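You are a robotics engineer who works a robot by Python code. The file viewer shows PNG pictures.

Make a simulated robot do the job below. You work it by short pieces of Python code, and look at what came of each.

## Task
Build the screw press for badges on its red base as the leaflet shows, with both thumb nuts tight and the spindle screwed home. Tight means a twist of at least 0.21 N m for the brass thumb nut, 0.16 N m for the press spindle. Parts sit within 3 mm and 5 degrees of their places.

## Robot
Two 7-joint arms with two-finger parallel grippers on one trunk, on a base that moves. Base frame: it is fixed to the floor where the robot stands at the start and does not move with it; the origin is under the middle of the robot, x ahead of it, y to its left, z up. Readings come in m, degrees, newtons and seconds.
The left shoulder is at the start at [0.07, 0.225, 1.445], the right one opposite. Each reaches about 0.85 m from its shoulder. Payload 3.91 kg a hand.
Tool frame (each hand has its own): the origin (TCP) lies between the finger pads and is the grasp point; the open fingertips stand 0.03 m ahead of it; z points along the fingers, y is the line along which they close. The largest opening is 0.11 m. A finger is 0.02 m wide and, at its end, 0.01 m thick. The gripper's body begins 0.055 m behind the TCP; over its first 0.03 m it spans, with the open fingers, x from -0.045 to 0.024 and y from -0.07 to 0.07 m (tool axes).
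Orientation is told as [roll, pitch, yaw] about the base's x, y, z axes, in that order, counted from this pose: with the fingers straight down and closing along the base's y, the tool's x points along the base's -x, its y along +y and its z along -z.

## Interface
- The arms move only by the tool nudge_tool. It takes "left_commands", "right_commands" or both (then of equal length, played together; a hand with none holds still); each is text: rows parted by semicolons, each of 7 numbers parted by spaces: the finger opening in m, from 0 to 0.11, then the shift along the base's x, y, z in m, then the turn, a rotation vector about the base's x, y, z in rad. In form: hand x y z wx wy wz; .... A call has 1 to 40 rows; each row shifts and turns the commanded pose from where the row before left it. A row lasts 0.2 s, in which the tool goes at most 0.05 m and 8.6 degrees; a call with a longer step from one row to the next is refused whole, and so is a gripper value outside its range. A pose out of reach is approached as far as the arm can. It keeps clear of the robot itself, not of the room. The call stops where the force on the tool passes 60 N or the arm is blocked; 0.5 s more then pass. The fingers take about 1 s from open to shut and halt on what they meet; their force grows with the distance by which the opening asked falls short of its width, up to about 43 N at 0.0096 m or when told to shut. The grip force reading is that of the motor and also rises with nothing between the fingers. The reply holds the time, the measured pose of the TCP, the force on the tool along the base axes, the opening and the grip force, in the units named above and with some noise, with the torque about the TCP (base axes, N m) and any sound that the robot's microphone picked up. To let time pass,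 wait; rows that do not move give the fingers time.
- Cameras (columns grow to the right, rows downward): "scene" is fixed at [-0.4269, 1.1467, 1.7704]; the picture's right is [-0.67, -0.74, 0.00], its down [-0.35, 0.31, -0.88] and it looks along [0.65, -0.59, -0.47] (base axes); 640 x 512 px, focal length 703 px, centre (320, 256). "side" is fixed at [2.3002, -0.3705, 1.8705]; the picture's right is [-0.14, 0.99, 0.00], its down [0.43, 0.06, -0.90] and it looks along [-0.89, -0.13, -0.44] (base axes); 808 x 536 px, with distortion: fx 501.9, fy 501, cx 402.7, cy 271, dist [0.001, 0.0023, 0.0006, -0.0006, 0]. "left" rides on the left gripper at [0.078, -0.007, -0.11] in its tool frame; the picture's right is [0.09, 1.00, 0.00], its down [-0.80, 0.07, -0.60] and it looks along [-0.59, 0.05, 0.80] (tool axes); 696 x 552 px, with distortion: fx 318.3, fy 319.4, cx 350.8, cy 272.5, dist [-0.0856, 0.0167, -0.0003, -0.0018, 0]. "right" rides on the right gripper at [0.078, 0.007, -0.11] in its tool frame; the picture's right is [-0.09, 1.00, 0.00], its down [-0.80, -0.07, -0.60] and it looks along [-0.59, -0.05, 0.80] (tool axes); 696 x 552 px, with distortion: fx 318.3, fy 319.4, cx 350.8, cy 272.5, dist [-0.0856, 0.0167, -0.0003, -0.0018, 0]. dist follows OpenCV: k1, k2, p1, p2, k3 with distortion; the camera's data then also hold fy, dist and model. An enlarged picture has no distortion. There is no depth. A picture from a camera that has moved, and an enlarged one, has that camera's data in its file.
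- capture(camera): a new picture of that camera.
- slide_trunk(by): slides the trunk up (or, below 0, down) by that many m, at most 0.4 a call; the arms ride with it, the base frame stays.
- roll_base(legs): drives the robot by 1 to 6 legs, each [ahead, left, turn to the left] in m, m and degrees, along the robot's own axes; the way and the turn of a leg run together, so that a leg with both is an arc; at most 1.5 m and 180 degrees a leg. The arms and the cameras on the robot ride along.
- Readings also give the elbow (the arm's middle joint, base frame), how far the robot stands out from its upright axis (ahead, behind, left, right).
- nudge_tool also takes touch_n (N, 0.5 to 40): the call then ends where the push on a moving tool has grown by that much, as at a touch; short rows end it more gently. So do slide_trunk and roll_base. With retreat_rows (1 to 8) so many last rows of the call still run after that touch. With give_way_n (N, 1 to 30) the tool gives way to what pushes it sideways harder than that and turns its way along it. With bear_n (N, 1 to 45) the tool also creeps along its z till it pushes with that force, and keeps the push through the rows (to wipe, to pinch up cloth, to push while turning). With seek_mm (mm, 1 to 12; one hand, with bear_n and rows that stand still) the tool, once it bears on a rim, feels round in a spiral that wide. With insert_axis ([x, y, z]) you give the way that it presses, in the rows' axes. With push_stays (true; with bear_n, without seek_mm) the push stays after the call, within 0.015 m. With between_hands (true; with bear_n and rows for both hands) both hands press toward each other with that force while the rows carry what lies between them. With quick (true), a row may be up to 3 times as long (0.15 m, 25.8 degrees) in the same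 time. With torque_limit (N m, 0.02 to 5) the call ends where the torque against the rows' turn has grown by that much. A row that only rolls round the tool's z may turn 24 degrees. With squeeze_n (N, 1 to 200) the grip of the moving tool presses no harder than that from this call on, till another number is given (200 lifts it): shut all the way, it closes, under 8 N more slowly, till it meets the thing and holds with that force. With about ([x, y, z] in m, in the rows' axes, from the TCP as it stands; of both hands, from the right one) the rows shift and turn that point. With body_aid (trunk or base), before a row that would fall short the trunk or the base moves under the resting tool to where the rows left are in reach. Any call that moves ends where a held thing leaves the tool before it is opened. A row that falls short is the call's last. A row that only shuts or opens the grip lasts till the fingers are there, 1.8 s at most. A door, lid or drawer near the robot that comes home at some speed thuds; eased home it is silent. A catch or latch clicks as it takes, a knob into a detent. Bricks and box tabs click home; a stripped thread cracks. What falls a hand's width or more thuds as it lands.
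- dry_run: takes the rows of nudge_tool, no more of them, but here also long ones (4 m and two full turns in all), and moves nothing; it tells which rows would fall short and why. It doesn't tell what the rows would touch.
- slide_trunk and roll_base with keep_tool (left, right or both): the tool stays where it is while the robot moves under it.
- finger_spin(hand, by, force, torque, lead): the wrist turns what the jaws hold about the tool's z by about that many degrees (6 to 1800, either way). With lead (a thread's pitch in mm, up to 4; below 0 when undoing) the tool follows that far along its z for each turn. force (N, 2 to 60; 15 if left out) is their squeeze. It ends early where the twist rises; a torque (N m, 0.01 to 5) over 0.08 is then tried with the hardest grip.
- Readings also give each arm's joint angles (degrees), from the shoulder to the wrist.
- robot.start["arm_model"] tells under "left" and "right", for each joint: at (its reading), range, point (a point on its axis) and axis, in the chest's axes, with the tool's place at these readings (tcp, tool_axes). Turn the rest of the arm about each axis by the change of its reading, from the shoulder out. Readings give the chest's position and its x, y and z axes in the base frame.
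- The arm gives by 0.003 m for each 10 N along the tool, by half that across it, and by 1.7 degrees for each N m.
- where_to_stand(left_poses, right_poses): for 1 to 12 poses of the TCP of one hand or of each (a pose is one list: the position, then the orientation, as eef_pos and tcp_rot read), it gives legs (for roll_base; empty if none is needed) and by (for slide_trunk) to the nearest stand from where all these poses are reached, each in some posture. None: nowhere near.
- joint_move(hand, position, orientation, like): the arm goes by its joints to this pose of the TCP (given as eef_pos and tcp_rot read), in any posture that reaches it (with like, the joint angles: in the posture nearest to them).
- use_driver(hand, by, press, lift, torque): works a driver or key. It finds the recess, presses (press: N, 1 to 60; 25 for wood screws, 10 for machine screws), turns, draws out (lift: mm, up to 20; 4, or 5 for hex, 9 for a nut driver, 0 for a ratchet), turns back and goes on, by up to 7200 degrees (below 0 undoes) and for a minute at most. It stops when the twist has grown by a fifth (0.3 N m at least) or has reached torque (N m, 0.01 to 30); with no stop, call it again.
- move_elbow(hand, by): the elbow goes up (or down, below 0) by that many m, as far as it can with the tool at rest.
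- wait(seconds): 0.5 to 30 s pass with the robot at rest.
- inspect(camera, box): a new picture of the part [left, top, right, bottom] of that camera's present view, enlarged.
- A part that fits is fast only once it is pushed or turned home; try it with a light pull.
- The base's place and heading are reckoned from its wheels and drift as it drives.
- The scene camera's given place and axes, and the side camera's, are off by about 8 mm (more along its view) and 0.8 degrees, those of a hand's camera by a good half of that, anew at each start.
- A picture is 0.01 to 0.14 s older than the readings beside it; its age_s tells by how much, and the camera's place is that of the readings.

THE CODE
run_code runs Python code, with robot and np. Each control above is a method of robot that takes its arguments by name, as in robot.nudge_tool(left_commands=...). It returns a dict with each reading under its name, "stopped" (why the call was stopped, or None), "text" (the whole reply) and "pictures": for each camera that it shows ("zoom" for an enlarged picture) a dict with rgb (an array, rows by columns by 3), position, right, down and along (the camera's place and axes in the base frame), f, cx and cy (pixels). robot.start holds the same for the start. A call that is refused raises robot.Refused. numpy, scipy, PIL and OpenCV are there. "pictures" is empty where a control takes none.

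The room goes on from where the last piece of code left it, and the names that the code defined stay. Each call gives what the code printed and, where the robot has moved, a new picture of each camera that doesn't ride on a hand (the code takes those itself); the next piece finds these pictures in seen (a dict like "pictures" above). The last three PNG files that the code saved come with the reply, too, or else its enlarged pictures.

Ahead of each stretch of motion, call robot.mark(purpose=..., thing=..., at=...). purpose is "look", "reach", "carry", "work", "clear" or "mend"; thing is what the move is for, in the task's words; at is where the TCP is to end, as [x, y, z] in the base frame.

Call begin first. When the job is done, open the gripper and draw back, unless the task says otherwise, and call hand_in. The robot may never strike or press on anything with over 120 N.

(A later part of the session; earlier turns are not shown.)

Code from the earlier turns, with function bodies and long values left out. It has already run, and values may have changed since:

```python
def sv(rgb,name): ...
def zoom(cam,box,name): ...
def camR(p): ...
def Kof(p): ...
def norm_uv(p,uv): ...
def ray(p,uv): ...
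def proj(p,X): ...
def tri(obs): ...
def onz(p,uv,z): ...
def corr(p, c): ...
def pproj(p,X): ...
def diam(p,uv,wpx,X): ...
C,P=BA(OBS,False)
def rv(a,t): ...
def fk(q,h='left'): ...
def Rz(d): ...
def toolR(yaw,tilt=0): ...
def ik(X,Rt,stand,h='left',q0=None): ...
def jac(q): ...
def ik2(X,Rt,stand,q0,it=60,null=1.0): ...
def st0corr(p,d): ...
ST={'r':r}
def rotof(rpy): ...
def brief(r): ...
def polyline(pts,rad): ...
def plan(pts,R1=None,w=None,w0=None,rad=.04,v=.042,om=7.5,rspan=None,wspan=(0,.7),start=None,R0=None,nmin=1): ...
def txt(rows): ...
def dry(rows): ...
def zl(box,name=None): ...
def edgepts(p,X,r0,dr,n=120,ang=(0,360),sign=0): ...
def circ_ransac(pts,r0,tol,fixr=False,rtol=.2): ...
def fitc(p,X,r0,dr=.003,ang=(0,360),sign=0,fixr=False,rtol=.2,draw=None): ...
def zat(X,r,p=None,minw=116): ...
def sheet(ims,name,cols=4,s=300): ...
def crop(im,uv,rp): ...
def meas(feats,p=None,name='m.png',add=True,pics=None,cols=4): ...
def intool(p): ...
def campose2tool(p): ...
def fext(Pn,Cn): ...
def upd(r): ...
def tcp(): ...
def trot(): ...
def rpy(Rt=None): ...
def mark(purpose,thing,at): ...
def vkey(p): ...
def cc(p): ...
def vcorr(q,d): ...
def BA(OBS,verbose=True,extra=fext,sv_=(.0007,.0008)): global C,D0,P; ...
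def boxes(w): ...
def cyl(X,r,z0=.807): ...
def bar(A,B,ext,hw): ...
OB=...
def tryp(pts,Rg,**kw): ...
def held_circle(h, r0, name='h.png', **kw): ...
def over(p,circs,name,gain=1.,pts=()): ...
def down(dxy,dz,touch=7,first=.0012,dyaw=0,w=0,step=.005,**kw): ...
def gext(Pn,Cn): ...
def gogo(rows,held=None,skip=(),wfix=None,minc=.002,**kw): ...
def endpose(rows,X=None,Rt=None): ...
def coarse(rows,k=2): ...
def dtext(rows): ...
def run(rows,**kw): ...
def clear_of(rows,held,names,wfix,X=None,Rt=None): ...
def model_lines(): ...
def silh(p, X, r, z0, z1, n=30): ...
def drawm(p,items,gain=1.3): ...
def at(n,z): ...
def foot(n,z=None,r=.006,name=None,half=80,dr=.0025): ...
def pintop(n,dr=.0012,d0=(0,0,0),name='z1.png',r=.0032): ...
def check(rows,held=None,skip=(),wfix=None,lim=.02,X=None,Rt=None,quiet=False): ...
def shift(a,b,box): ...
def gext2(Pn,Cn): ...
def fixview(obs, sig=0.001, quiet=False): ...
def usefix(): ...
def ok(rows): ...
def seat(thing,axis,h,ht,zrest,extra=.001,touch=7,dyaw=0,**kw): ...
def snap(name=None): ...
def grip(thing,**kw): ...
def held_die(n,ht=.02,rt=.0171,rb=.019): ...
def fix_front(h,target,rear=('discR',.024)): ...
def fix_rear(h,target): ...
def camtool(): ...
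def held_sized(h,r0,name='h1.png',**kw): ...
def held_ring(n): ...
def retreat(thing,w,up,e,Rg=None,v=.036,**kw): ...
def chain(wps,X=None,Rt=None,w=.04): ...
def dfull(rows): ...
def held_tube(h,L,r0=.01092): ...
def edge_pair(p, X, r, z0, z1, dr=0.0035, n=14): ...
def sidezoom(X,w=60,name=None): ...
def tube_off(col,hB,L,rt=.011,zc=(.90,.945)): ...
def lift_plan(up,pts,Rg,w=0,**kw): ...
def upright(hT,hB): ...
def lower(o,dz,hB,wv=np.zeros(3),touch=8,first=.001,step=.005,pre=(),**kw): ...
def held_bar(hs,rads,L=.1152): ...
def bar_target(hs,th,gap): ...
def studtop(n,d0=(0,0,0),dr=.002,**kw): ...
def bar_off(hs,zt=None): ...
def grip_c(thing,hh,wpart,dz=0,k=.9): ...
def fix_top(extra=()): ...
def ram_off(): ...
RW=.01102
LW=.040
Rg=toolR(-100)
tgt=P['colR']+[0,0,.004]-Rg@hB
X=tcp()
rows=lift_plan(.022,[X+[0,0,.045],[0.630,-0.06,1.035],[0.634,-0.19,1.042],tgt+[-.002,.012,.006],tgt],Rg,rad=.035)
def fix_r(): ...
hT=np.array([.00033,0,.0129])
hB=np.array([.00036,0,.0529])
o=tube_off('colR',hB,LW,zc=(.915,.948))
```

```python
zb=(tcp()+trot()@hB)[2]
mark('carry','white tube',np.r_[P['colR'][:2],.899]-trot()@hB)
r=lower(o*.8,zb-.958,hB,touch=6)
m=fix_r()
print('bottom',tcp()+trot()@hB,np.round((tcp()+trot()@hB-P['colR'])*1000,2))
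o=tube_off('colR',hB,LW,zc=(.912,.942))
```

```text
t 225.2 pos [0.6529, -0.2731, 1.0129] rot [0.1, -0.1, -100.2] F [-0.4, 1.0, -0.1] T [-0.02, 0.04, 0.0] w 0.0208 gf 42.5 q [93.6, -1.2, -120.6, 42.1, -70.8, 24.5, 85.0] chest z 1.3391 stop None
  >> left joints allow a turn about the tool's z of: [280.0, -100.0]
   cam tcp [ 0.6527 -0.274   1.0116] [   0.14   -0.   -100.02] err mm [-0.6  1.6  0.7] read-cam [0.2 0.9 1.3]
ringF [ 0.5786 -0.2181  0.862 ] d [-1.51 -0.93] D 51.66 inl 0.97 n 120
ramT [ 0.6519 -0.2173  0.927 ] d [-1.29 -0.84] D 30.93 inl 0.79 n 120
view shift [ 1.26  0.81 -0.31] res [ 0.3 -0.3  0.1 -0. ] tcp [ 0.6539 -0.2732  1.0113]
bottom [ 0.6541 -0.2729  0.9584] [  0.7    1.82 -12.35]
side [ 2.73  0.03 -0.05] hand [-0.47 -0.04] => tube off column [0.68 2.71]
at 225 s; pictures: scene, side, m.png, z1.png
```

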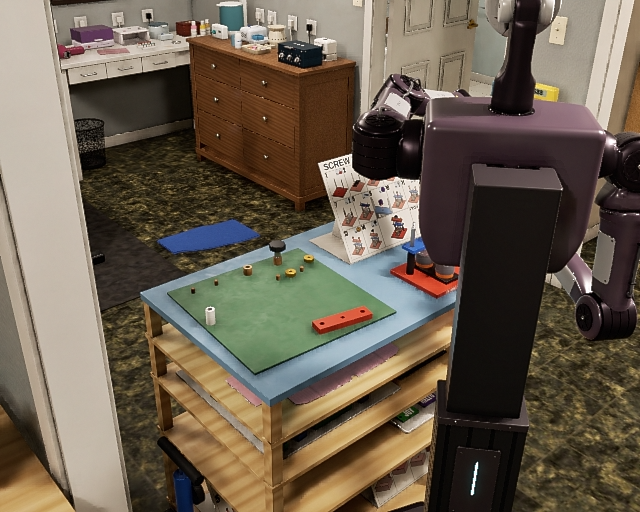

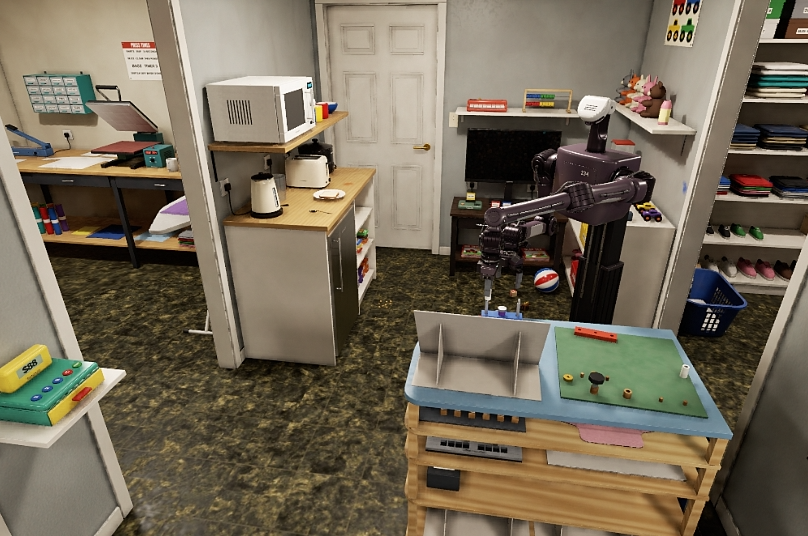

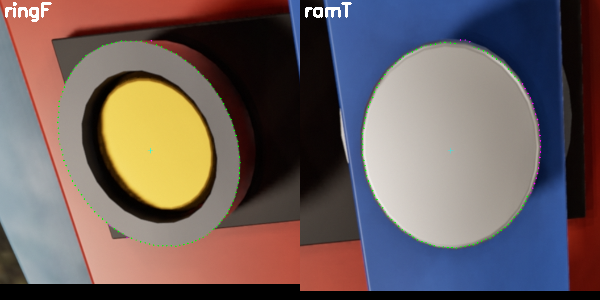

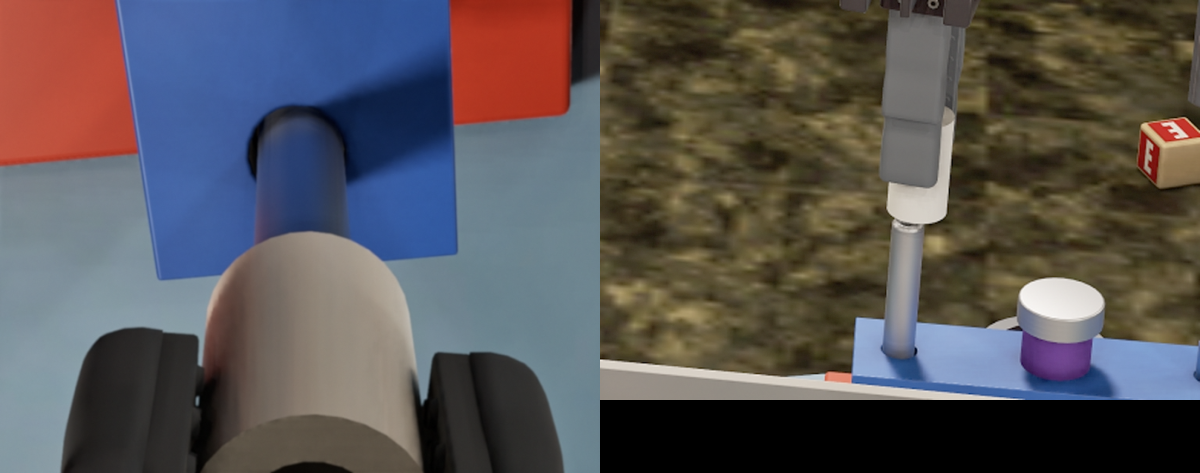

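```python
r=run([[0,-.0006,-.0024,-.0015,0,0,0]],touch_n=6)
m=fix_r()
print('bottom',tcp()+trot()@hB,np.round((tcp()+trot()@hB-P['colR'])*1000,2))
o=tube_off('colR',hB,LW,zc=(.912,.942))
```

```text
t 225.8 pos [0.6511, -0.2766, 1.0115] rot [0.2, 0.1, -100.2] F [-0.2, 0.0, 0.1] T [-0.02, 0.01, 0.01] w 0.0208 gf 43.2 q [93.3, -2.1, -121.1, 40.8, -70.8, 25.1, 84.6] chest z 1.3391 stop None
  >> left joints allow a turn about the tool's z of: [280.0, -100.0]
   cam tcp [ 0.6522 -0.2761  1.0114] [   0.1     0.02 -100.15] err mm [-1.1 -0.4  1.6] read-cam [-1.1 -0.5  0.1]
ringF [ 0.5783 -0.218   0.862 ] d [-1.83 -0.85] D 51.83 inl 0.97 n 120
ramT [ 0.6519 -0.2173  0.927 ] d [-1.34 -0.78] D 31.06 inl 0.77 n 120
view shift [ 1.36  0.72 -0.54] res [ 0.7 -0.3 -0.1 -0. ] tcp [ 0.6536 -0.2754  1.0108]
bottom [ 0.6537 -0.275   0.9579] [  0.31  -0.27 -12.82]
side [ 0.55  0.03 -0.05] hand [-0.25 -0.04] => tube off column [0.29 0.55]
at 226 s; pictures: scene, side, m.png, z1.png
```

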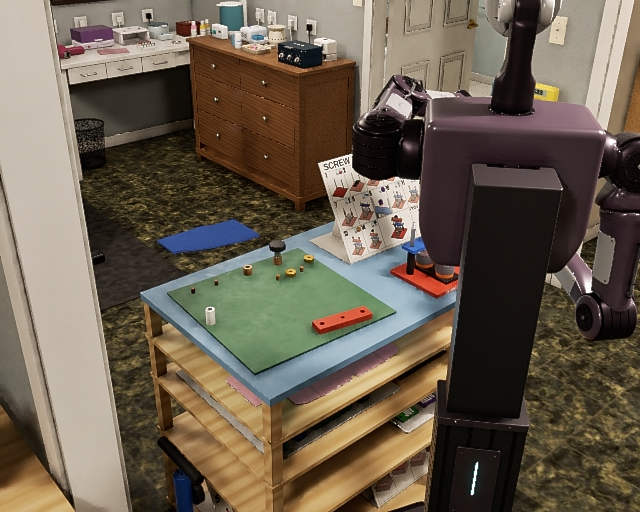

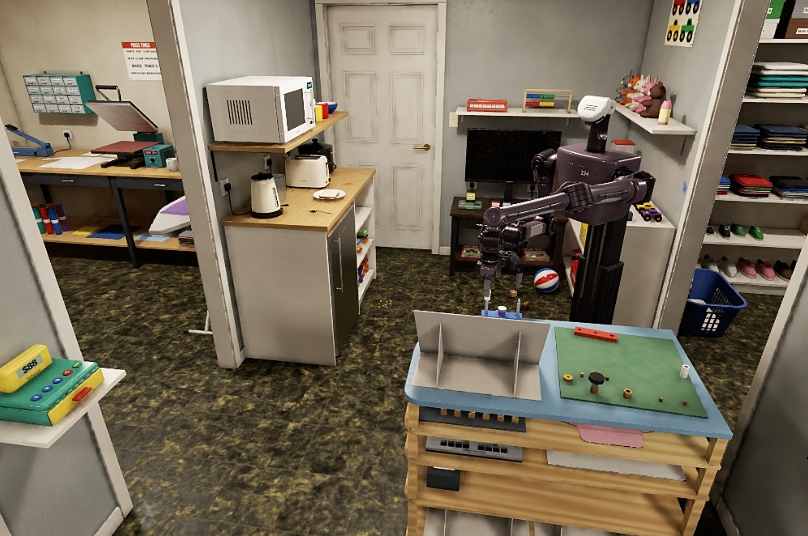

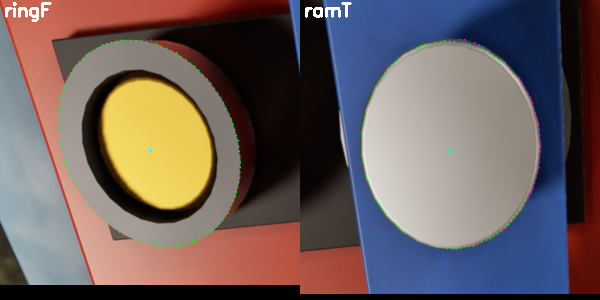

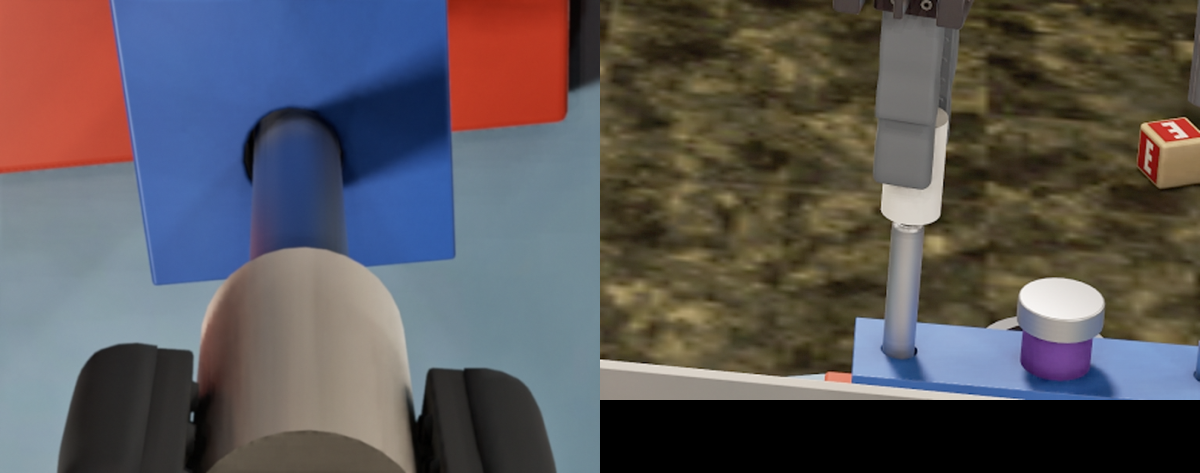

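```python
zb=(tcp()+trot()@hB)[2]
r=lower(np.array([.0002,.0006]),zb-.899+.0015,hB,touch=8,pre=(.002,.002,.003))
print('bottom',tcp()+trot()@hB)
sidezoom(np.r_[P['colR'][:2],.94],50,'z2.png');
```

```text
t 229.3 pos [0.6526, -0.2778, 0.9508] rot [0.1, 0.0, -100.1] F [-0.2, 0.5, 1.7] T [0.03, 0.02, 0.02] w 0.0208 gf 43.0 q [86.6, -6.3, -127.7, 33.1, -64.3, 28.1, 85.5] chest z 1.3371 stop None
  >> left joints allow a turn about the tool's z of: [270.0, -100.0]
   cam tcp [ 0.6524 -0.2766  0.9513] [   0.1     0.   -100.04] err mm [-1.  -0.7  0.9] read-cam [ 0.2 -1.2 -0.5]
bottom [ 0.6526 -0.2763  0.8984]
at 229 s; pictures: scene, side, z2.png
```

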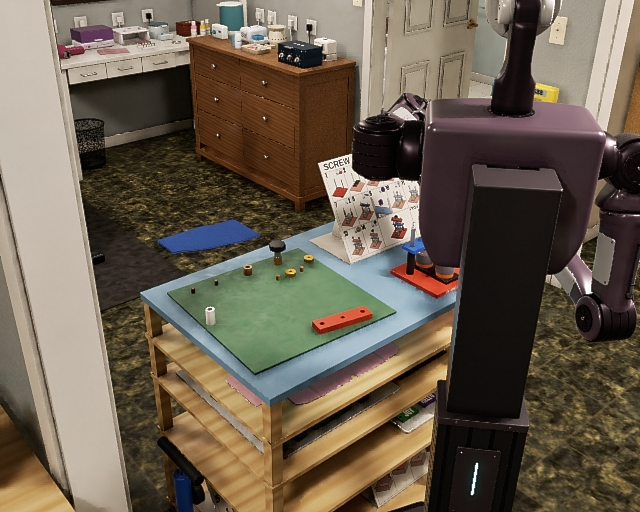

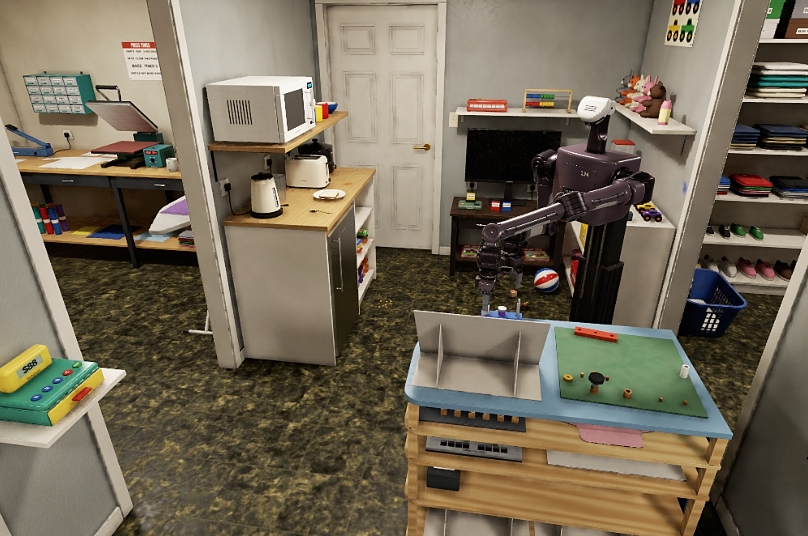

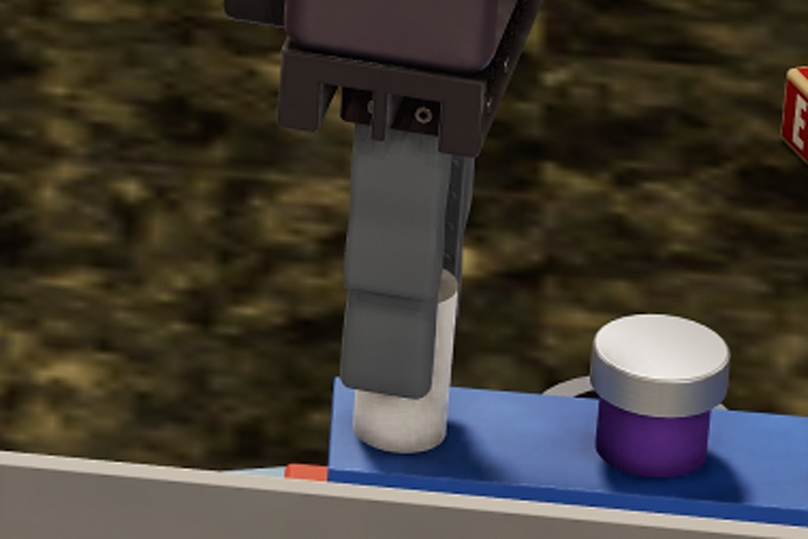

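```python
OB['whR']=cyl(np.r_[P['colR'][:2],.939],.011,.899)
e=np.array([0.662,-0.250,1.02])
r=retreat('white tube',.04,.056,e,toolR(-100),skip=('whR',))
Rg=toolR(-100)
tg=P['wh2']+[0,0,.0315+.012]
rows=plan([[0.695,-0.12,1.015],[0.795,0.34,0.935],tg],Rg,w=.04,rad=.05)
mark('reach','white tube',tg)
r=gogo(rows)
m=meas([('wh2',RW,dict(dr=.004))],add=False)
s=sidezoom(np.r_[P['bush'][:2],.93],50)
sv(drawm(s,[('c',np.r_[P['colR'][:2],.939],.011),('c',np.r_[P['colR'][:2],.899],.011)]),'z2.png')
```

```text
7 rows; near: colR/finger 12mm@0, colR/tip 12mm@2
every row is in reach
t 232.0 pos [0.6603, -0.2504, 1.0192] rot [0.1, 0.1, -100.1] F [0.1, 0.2, -0.2] T [0.03, 0.03, 0.01] w 0.0394 gf 0.0 q [96.4, 5.5, -119.2, 52.4, -70.4, 21.9, 87.5] chest z 1.337 stop None
  >> left joints allow a turn about the tool's z of: [280.0, -90.0]
   cam tcp [ 0.66   -0.2509  1.0195] [   0.1    -0.03 -100.07] err mm [-2.  -0.9 -0.5] read-cam [ 0.3  0.5 -0.3]
18 rows; near: colL/tip 13mm@3, wh2/tip 14mm@17
every row is in reach
t 236.2 pos [0.8065, 0.3931, 0.8893] rot [0.1, 0.0, -100.1] F [-0.2, -0.6, 0.4] T [-0.01, -0.01, 0.01] w 0.0394 gf 0.0 q [87.2, 102.6, -125.2, 84.7, -52.1, 3.8, 21.5] chest z 1.3365 stop None
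  >> left joints allow a turn about the tool's z of: [200.0, -170.0]
   cam tcp [0.8076 0.3924 0.8906] [  -0.01   -0.05 -100.12] err mm [2.9 1.5 0.8] read-cam [-1.1  0.7 -1.3]
wh2 [0.8056 0.3901 0.8463] d [ 0.92 -0.83] D 22.18 inl 0.93 n 120
at 236 s; pictures: scene, side, l.png, m.png, z2.png
```

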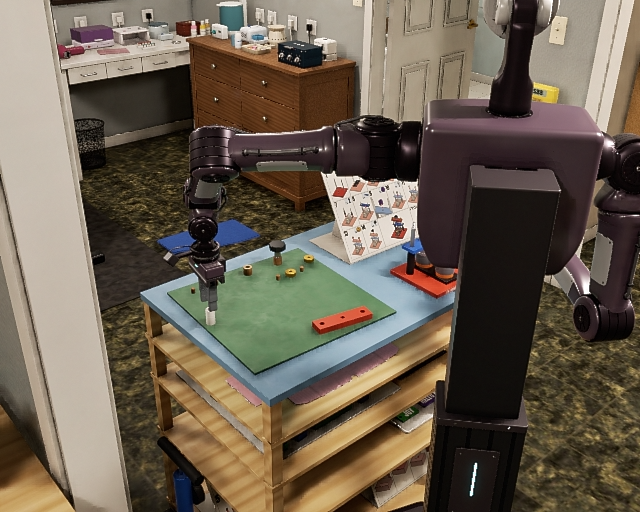

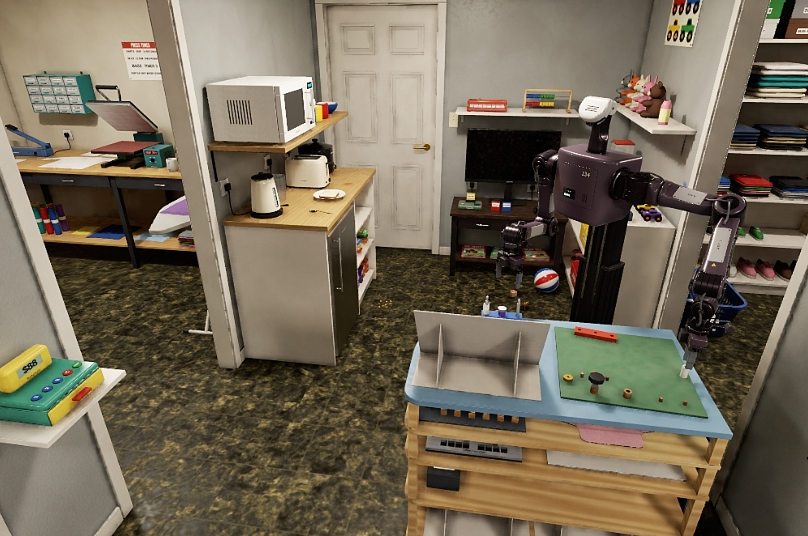

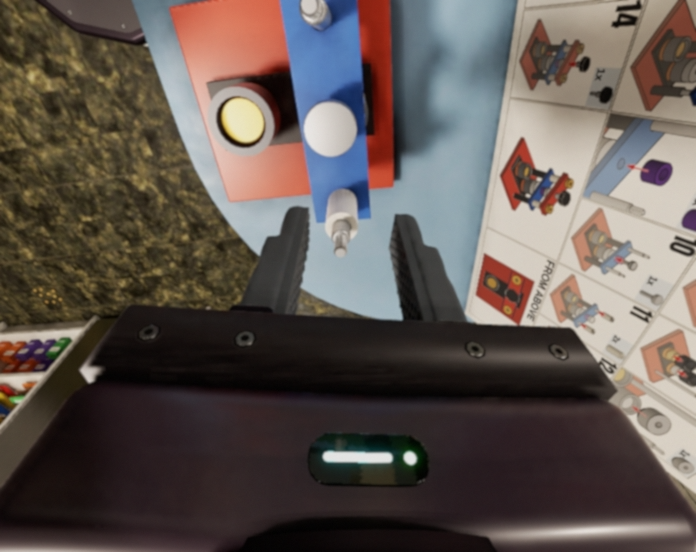

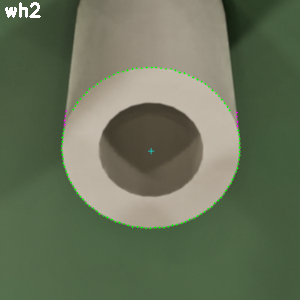

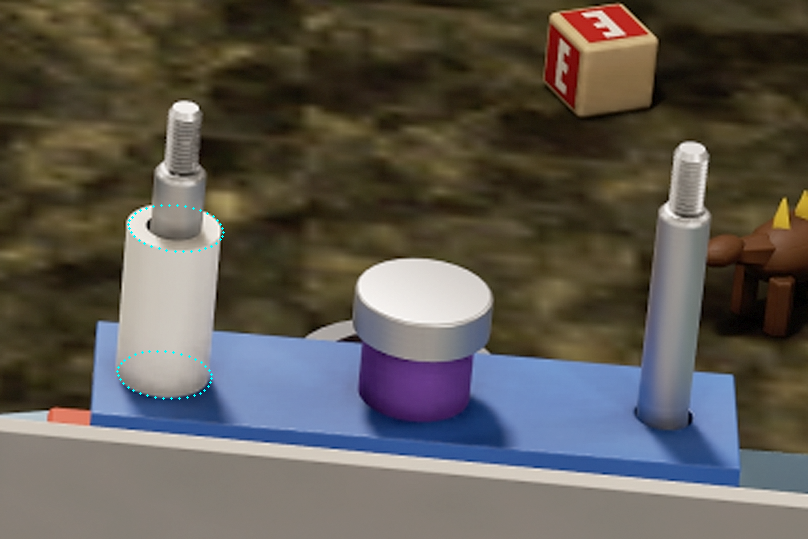

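```python
Xw=m['wh2']['X'].copy()+[0,0,.0007]
tg=Xw+[0,0,.013]
mark('reach','white tube',tg)
d=tg-tcp();d[:2]*=.8
rows=[[.036,d[0],d[1],d[2]*.35,0,0,0],[.036,0,0,d[2]*.45,0,0,0],[.036,0,0,d[2]*.2,0,0,0]]
r=run(rows)
hh=trot().T@(Xw-tcp());hh=held_sized(hh,RW,dr=.003)
if abs(hh[1])<.0009: r=grip('white tube')
else: r=grip_c('white tube',hh,.022)
hT,hB=held_tube(hh*[1,0,1],LW,r0=RW)
print(hT,hB)
```

```text
t 238.0 pos [0.804, 0.3899, 0.8592] rot [0.0, -0.1, -100.1] F [0.3, 0.3, 0.0] T [-0.01, 0.0, 0.0] w 0.0358 gf 0.0 q [82.8, 96.8, -130.1, 81.8, -42.9, 6.8, 26.0] chest z 1.3397 stop None
  >> left joints allow a turn about the tool's z of: [200.0, -150.0]
   cam tcp [0.8052 0.3889 0.8594] [  -0.08   -0.12 -100.05] err mm [-0.8 -1.7 -0.6] read-cam [-1.2  1.  -0.2]
in tool [ 1.95 -0.39 12.37] D 21.88 inl 0.98
  by size [ 1.4  -0.33 13.27]
t 238.8 pos [0.8039, 0.3897, 0.859] rot [-0.1, -0.1, -100.1] F [-0.6, -0.2, 0.6] T [0.02, -0.03, 0.01] w 0.0208 gf 43.3 q [82.8, 96.7, -130.2, 81.8, -43.0, 6.9, 26.1] chest z 1.3397 stop None
  >> left joints allow a turn about the tool's z of: [200.0, -150.0]
   cam tcp [0.8051 0.3887 0.8592] [  -0.16   -0.12 -100.05] err mm [-0.1 -0.2 -0.1] read-cam [-1.2  1.  -0.2]
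in tool [ 2.33 -0.04 13.27] D 22.00 inl 0.82
  by size [ 2.22 -0.03 13.46]
in tool [ 2.37  0.15 53.46] D 22.04 inl 1.00
[ 0.0022 -0.      0.0135] [0.0024 0.0001 0.0535]
at 239 s; pictures: scene, side, h1.png, h2.png
```

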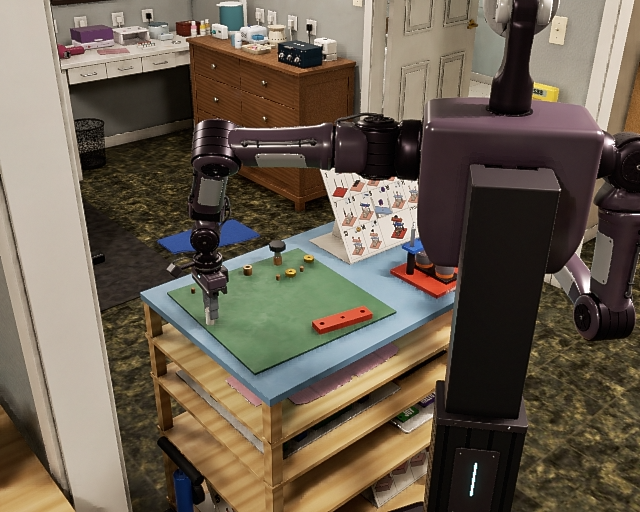

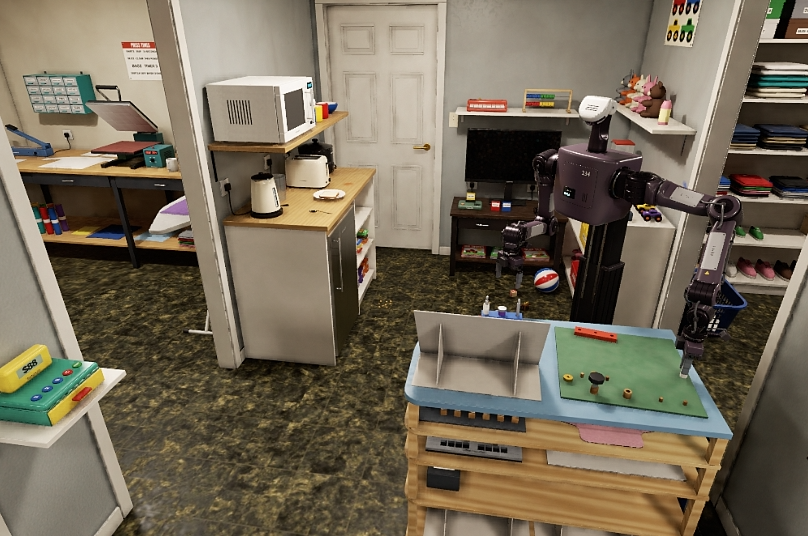

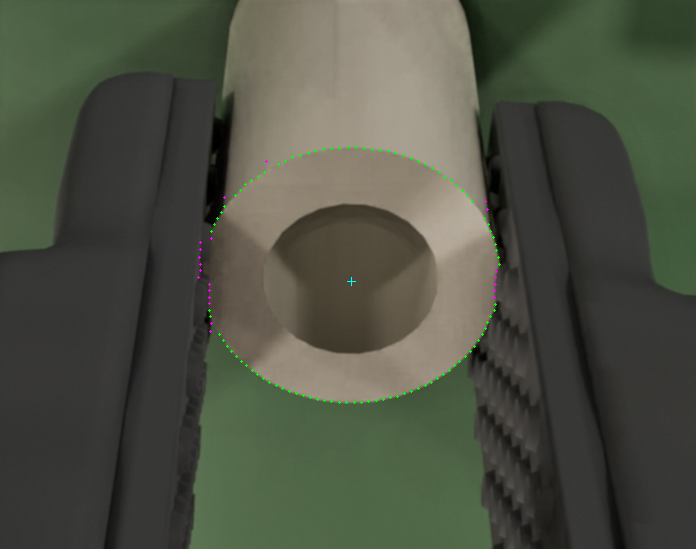

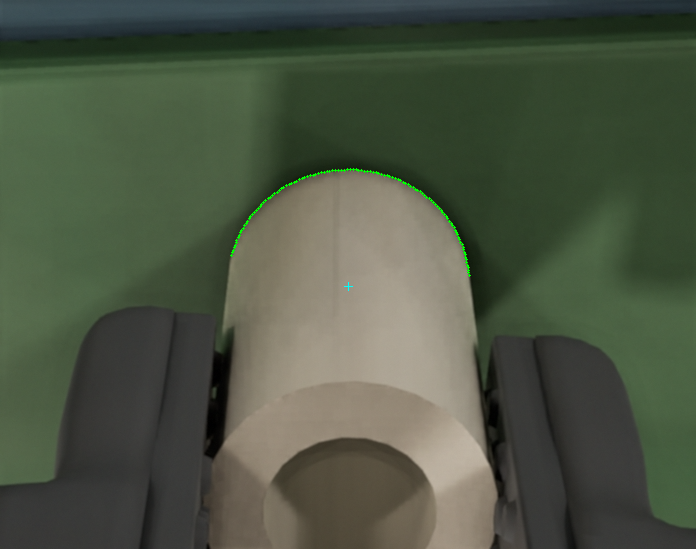

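```python
OB.pop('wh2',None)
Rg=toolR(-100)
tgt=P['colL']+[0,0,.0045]-Rg@hB
X=tcp()
rows=lift_plan(.022,[X+[0,0,.045],[0.68,-0.06,1.036],tgt+[.004,.015,.006],tgt],Rg,rad=.035)
mark('carry','white tube',tgt)
r=gogo(rows,held=('cyl',hT,.011,LW),wfix=.022)
sv(ST['pic']['rgb'],'l.png')
hT2,hB2=held_tube(hT,LW,r0=RW)
m=meas([('ringF',.02588)],add=False);fixview([(m[k]['pic'],m[k]['uv'],P[k],2.5) for k in m])
print('bottom',tcp()+trot()@hB,np.round((tcp()+trot()@hB-P['colL'])*1000,2))
o=tube_off('colL',hB,LW,zc=(.915,.948))
```

```text
19 rows; near: colL/held 5mm@18
every row is in reach
t 243.6 pos [0.6544, -0.1605, 1.0287] rot [-0.1, 0.2, -100.1] F [0.2, 0.6, 1.2] T [0.01, 0.02, 0.0] w 0.0206 gf 42.9 q [98.5, 26.2, -112.1, 82.2, -73.0, 10.1, 94.3] chest z 1.3409 stop None
  >> left joints allow a turn about the tool's z of: [280.0, -80.0]
   cam tcp [ 0.654  -0.1609  1.0298] [ -0.3    0.22 -99.99] err mm [0.4 0.9 1. ] read-cam [ 0.4  0.4 -1.1]
in tool [ 2.18 -0.02 13.46] D 22.01 inl 0.70
  by size [ 2.1  -0.01 13.61]
in tool [ 2.27  0.11 53.61] D 22.04 inl 0.85
ringF [ 0.5784 -0.218   0.862 ] d [-1.72 -0.83] D 51.99 inl 0.88 n 120
view shift [ 1.34  0.44 -0.56] res [ 0.4 -0.3] tcp [ 0.6553 -0.1604  1.0292]
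bottom [ 0.6556 -0.1579  0.9758] [1.54 1.64 5.  ]
side [ 1.65  0.   -0.03] hand [-0.97  0.02] => tube off column [1.13 1.56]
at 244 s; pictures: scene, side, h2.png, m.png, z1.png
```

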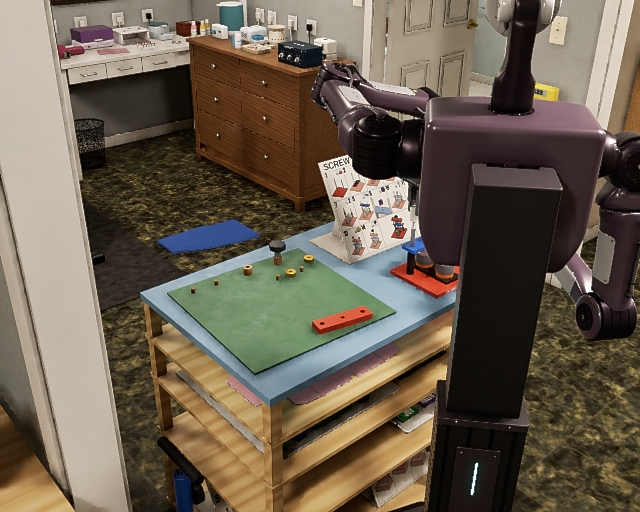

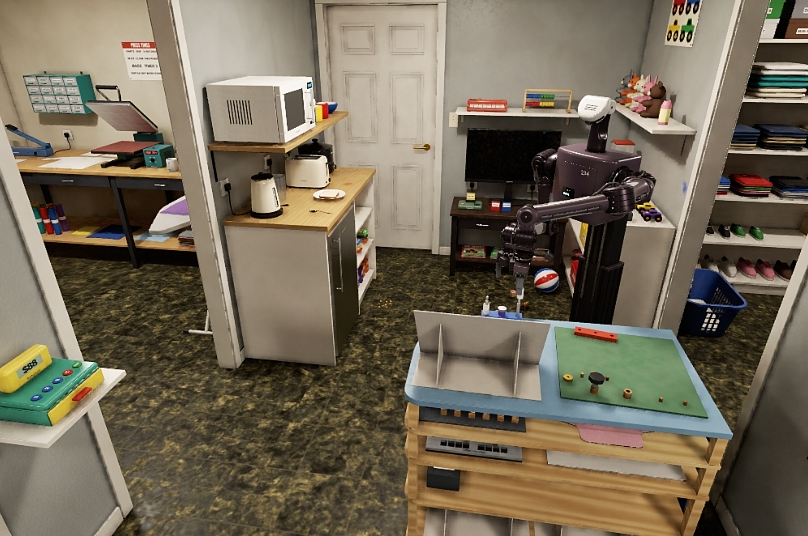

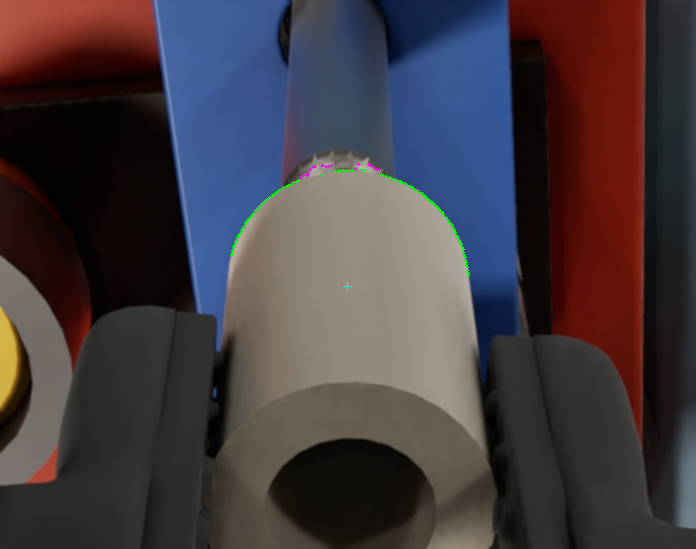

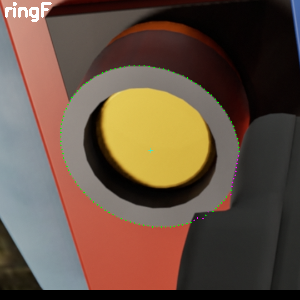

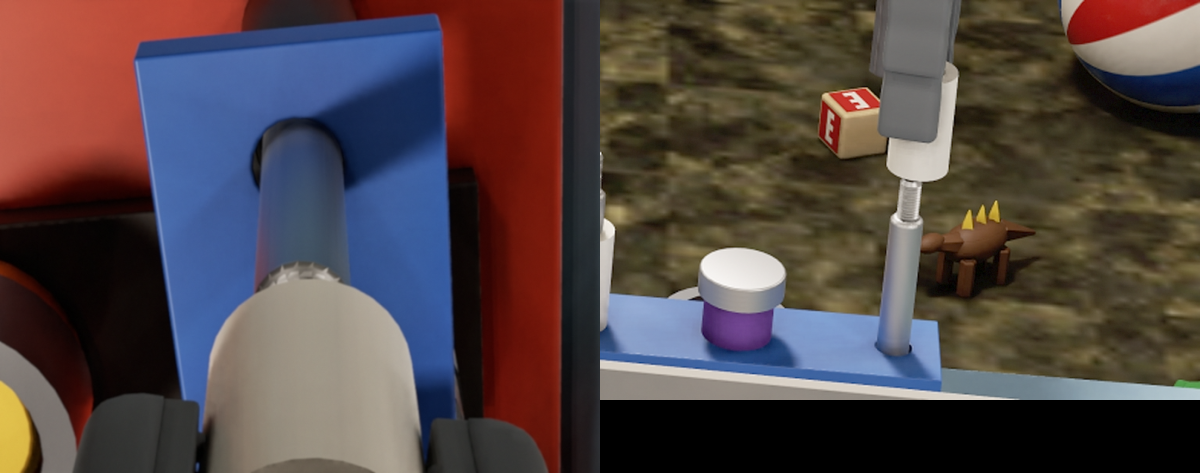

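```python
zb=(tcp()+trot()@hB)[2]
mark('carry','white tube',np.r_[P['colL'][:2],.899]-trot()@hB)
r=lower(o*.9,zb-.958,hB,touch=6)
m=meas([('ringF',.02588)],add=False);fixview([(m[k]['pic'],m[k]['uv'],P[k],2.5) for k in m])
print('bottom',tcp()+trot()@hB,np.round((tcp()+trot()@hB-P['colL'])*1000,2))
o=tube_off('colL',hB,LW,zc=(.912,.942))
```

```text
t 245.1 pos [0.6526, -0.1628, 1.0103] rot [-0.1, 0.3, -100.1] F [-0.1, 0.5, -0.4] T [-0.02, 0.0, 0.01] w 0.0206 gf 42.8 q [97.4, 25.0, -114.2, 81.1, -70.3, 9.9, 94.7] chest z 1.3406 stop None
  >> left joints allow a turn about the tool's z of: [280.0, -80.0]
   cam tcp [ 0.6523 -0.1637  1.011 ] [  -0.16    0.24 -100.03] err mm [-2.  -1.9 -0.5] read-cam [ 0.3  0.9 -0.7]
ringF [ 0.5782 -0.2197  0.862 ] d [-1.92 -2.57] D 52.04 inl 0.82 n 120
view shift [ 1.34  1.7  -1.16] res [ 0.4 -0.7] tcp [ 0.6536 -0.162   1.0098]
bottom [ 0.6541 -0.1594  0.9563] [  0.     0.05 -14.42]
side [ 0.41  0.02 -0.03] hand [ 0.15 -0.01] => tube off column [-0.12  0.42]
at 245 s; pictures: scene, side, m.png, z1.png
```

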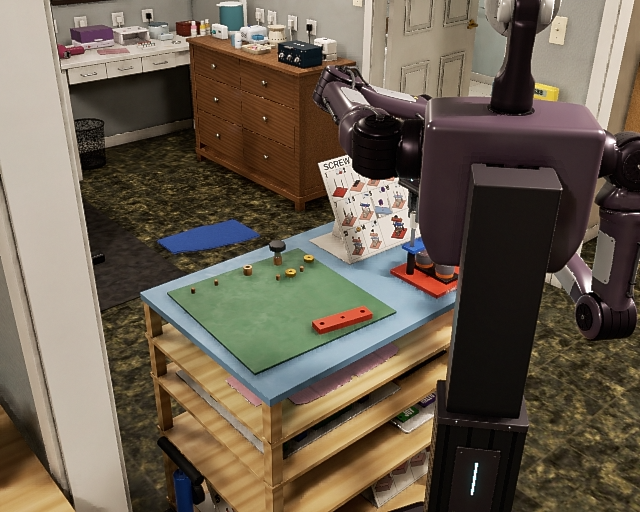

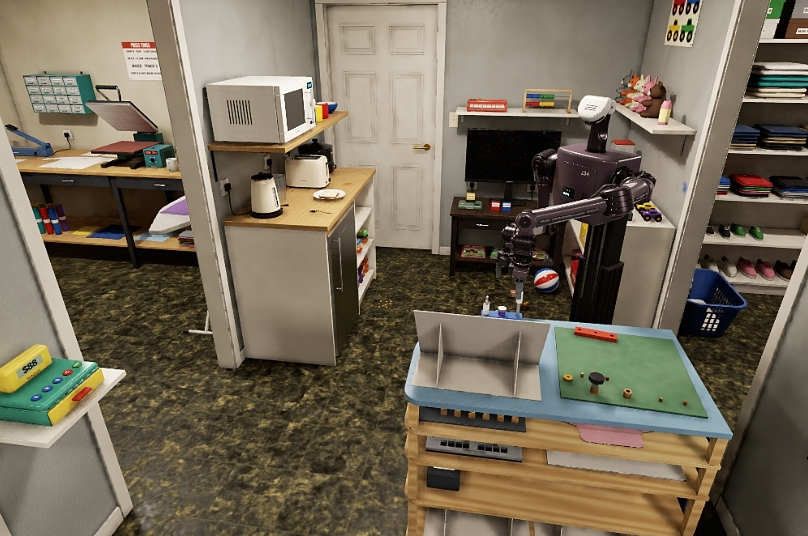

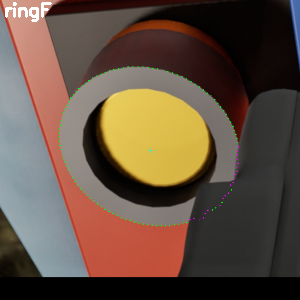

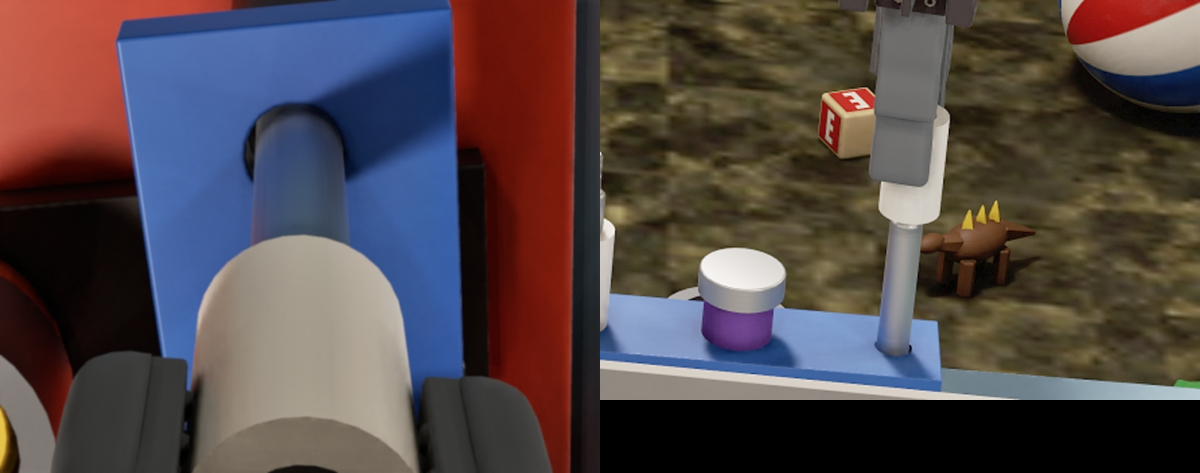

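```python
zb=(tcp()+trot()@hB)[2]+.0005
r=lower(np.array([0,.0002]),zb-.899+.0015,hB,touch=8,pre=(.002,.002,.003))
print('bottom',tcp()+trot()@hB)
sidezoom(np.r_[P['colL'][:2],.94],50,'z2.png');
```

```text
t 248.4 pos [0.6523, -0.1628, 0.9511] rot [-0.1, 0.2, -100.0] F [1.0, 0.1, 1.6] T [0.02, 0.03, 0.0] w 0.0206 gf 43.3 q [90.6, 22.9, -115.9, 75.9, -65.3, 6.6, 92.8] chest z 1.3407 stop None
  >> left joints allow a turn about the tool's z of: [280.0, -90.0]
   cam tcp [ 0.6542 -0.1629  0.9523] [ -0.18   0.18 -99.97] err mm [ 0.6 -0.7  1.9] read-cam [-1.9  0.1 -1.2]
bottom [ 0.6546 -0.1604  0.8989]
at 248 s; pictures: scene, side, z2.png
```

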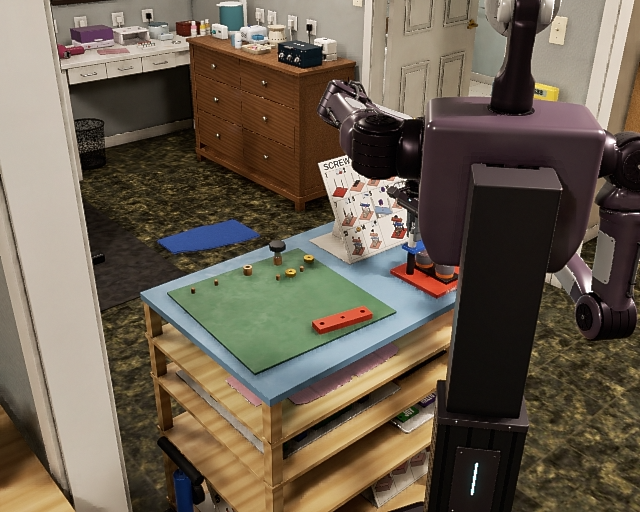

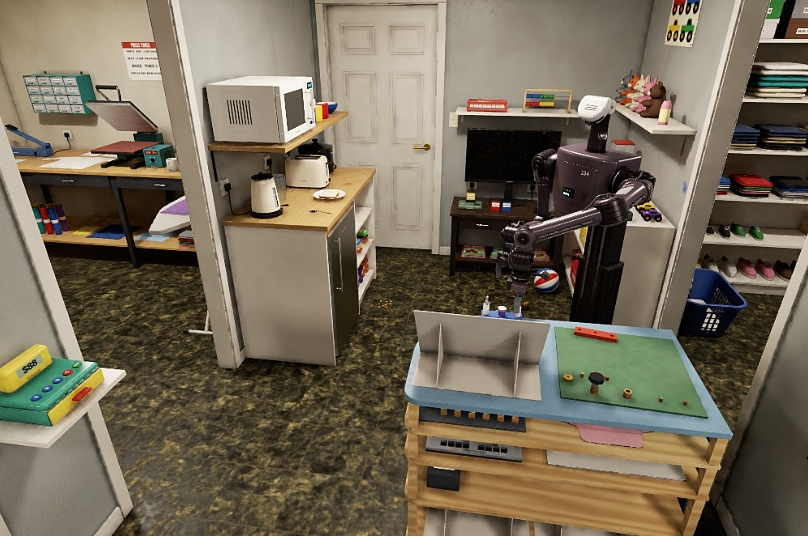

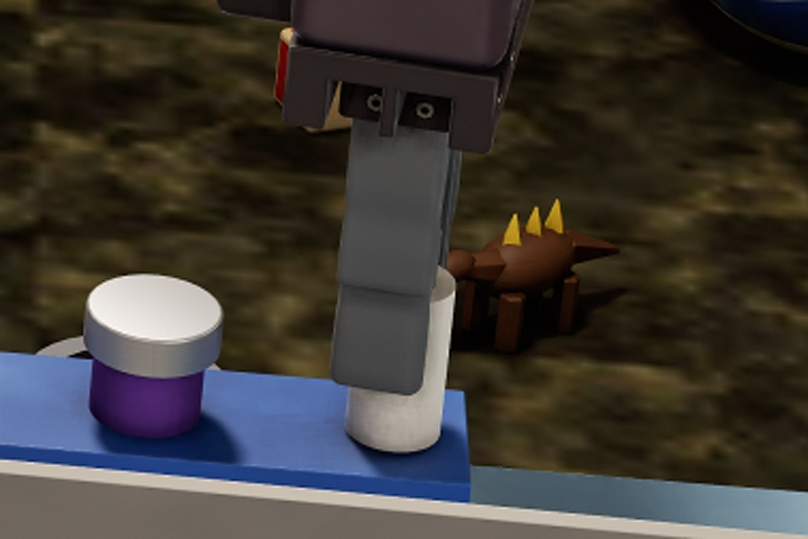

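```python
OB['whL']=cyl(np.r_[P['colL'][:2],.939],.011,.899)
X=tcp();e=X+[.008,.05,.04]
mark('clear','white tube',e)
rows=[[.044,0,0,0,0,0,0],[.044,0,0,.014,0,0,0],[.044,.002,.012,.016,0,0,0],[.044,.006,.038,.010,0,0,0]]
r=gogo(rows,skip=('whL',))
d=P['redL']-P['redR'];hd=np.degrees(np.arctan2(d[1],d[0]));u_=d/np.linalg.norm(d);print(hd)
Rg=toolR(hd-180)
tg=P['redM']-u_*.014+[0,0,.0315+.018]
rows=plan([[0.605,0.09,0.92],tg],Rg,w=.062,rad=.04)
mark('reach','red bar',tg)
r=gogo(rows)
sv(ST['pic']['rgb'],'l.png')
m=meas([('redL',.0065),('redM',.0055),('redR',.0065)],add=False)
s=sidezoom(np.r_[P['bush'][:2],.93],50)
sv(drawm(s,[('c',np.r_[P[n][:2],z_],.011) for n in ('colL','colR') for z_ in (.899,.939)]),'z2.png')
```

```text
4 rows; near: colL/tip 16mm@2, colL/finger 16mm@2
every row is in reach
t 250.4 pos [0.6606, -0.1119, 0.9904] rot [-0.1, 0.2, -100.0] F [0.0, -0.8, 0.7] T [-0.02, -0.01, 0.0] w 0.0435 gf 0.1 q [97.3, 33.9, -116.1, 90.6, -68.0, 5.9, 94.9] chest z 1.3365 stop None
  >> left joints allow a turn about the tool's z of: [280.0, -80.0]
   cam tcp [ 0.6611 -0.1135  0.9909] [ -0.19   0.13 -99.91] err mm [-1.2 -0.6 -1.4] read-cam [-0.5  1.6 -0.5]
78.51369020428
9 rows; near: 
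every row is in reach
t 253.2 pos [0.5954, 0.1257, 0.8704] rot [0.0, 0.4, -101.5] F [0.2, 0.4, 0.1] T [0.01, -0.02, 0.0] w 0.0616 gf 0.2 q [78.4, 69.9, -124.4, 120.3, -51.0, -24.9, 79.8] chest z 1.3383 stop None
  >> left joints allow a turn about the tool's z of: [250.0, -90.0]
   cam tcp [0.5961 0.126  0.8704] [   0.03    0.39 -101.47] err mm [-0.6  0.  -1.4] read-cam [-0.7 -0.3  0. ]
redL [0.6108 0.1964 0.8221] d [-0.23  0.06] D 12.95 inl 1.00 n 120
redM [0.5992 0.1402 0.8223] d [-0.27  0.45] D 10.98 inl 1.00 n 120
redR [0.5876 0.0838 0.8221] d [-0.37  0.71] D 12.93 inl 1.00 n 120
at 253 s; pictures: scene, side, l.png, m.png, z2.png
```

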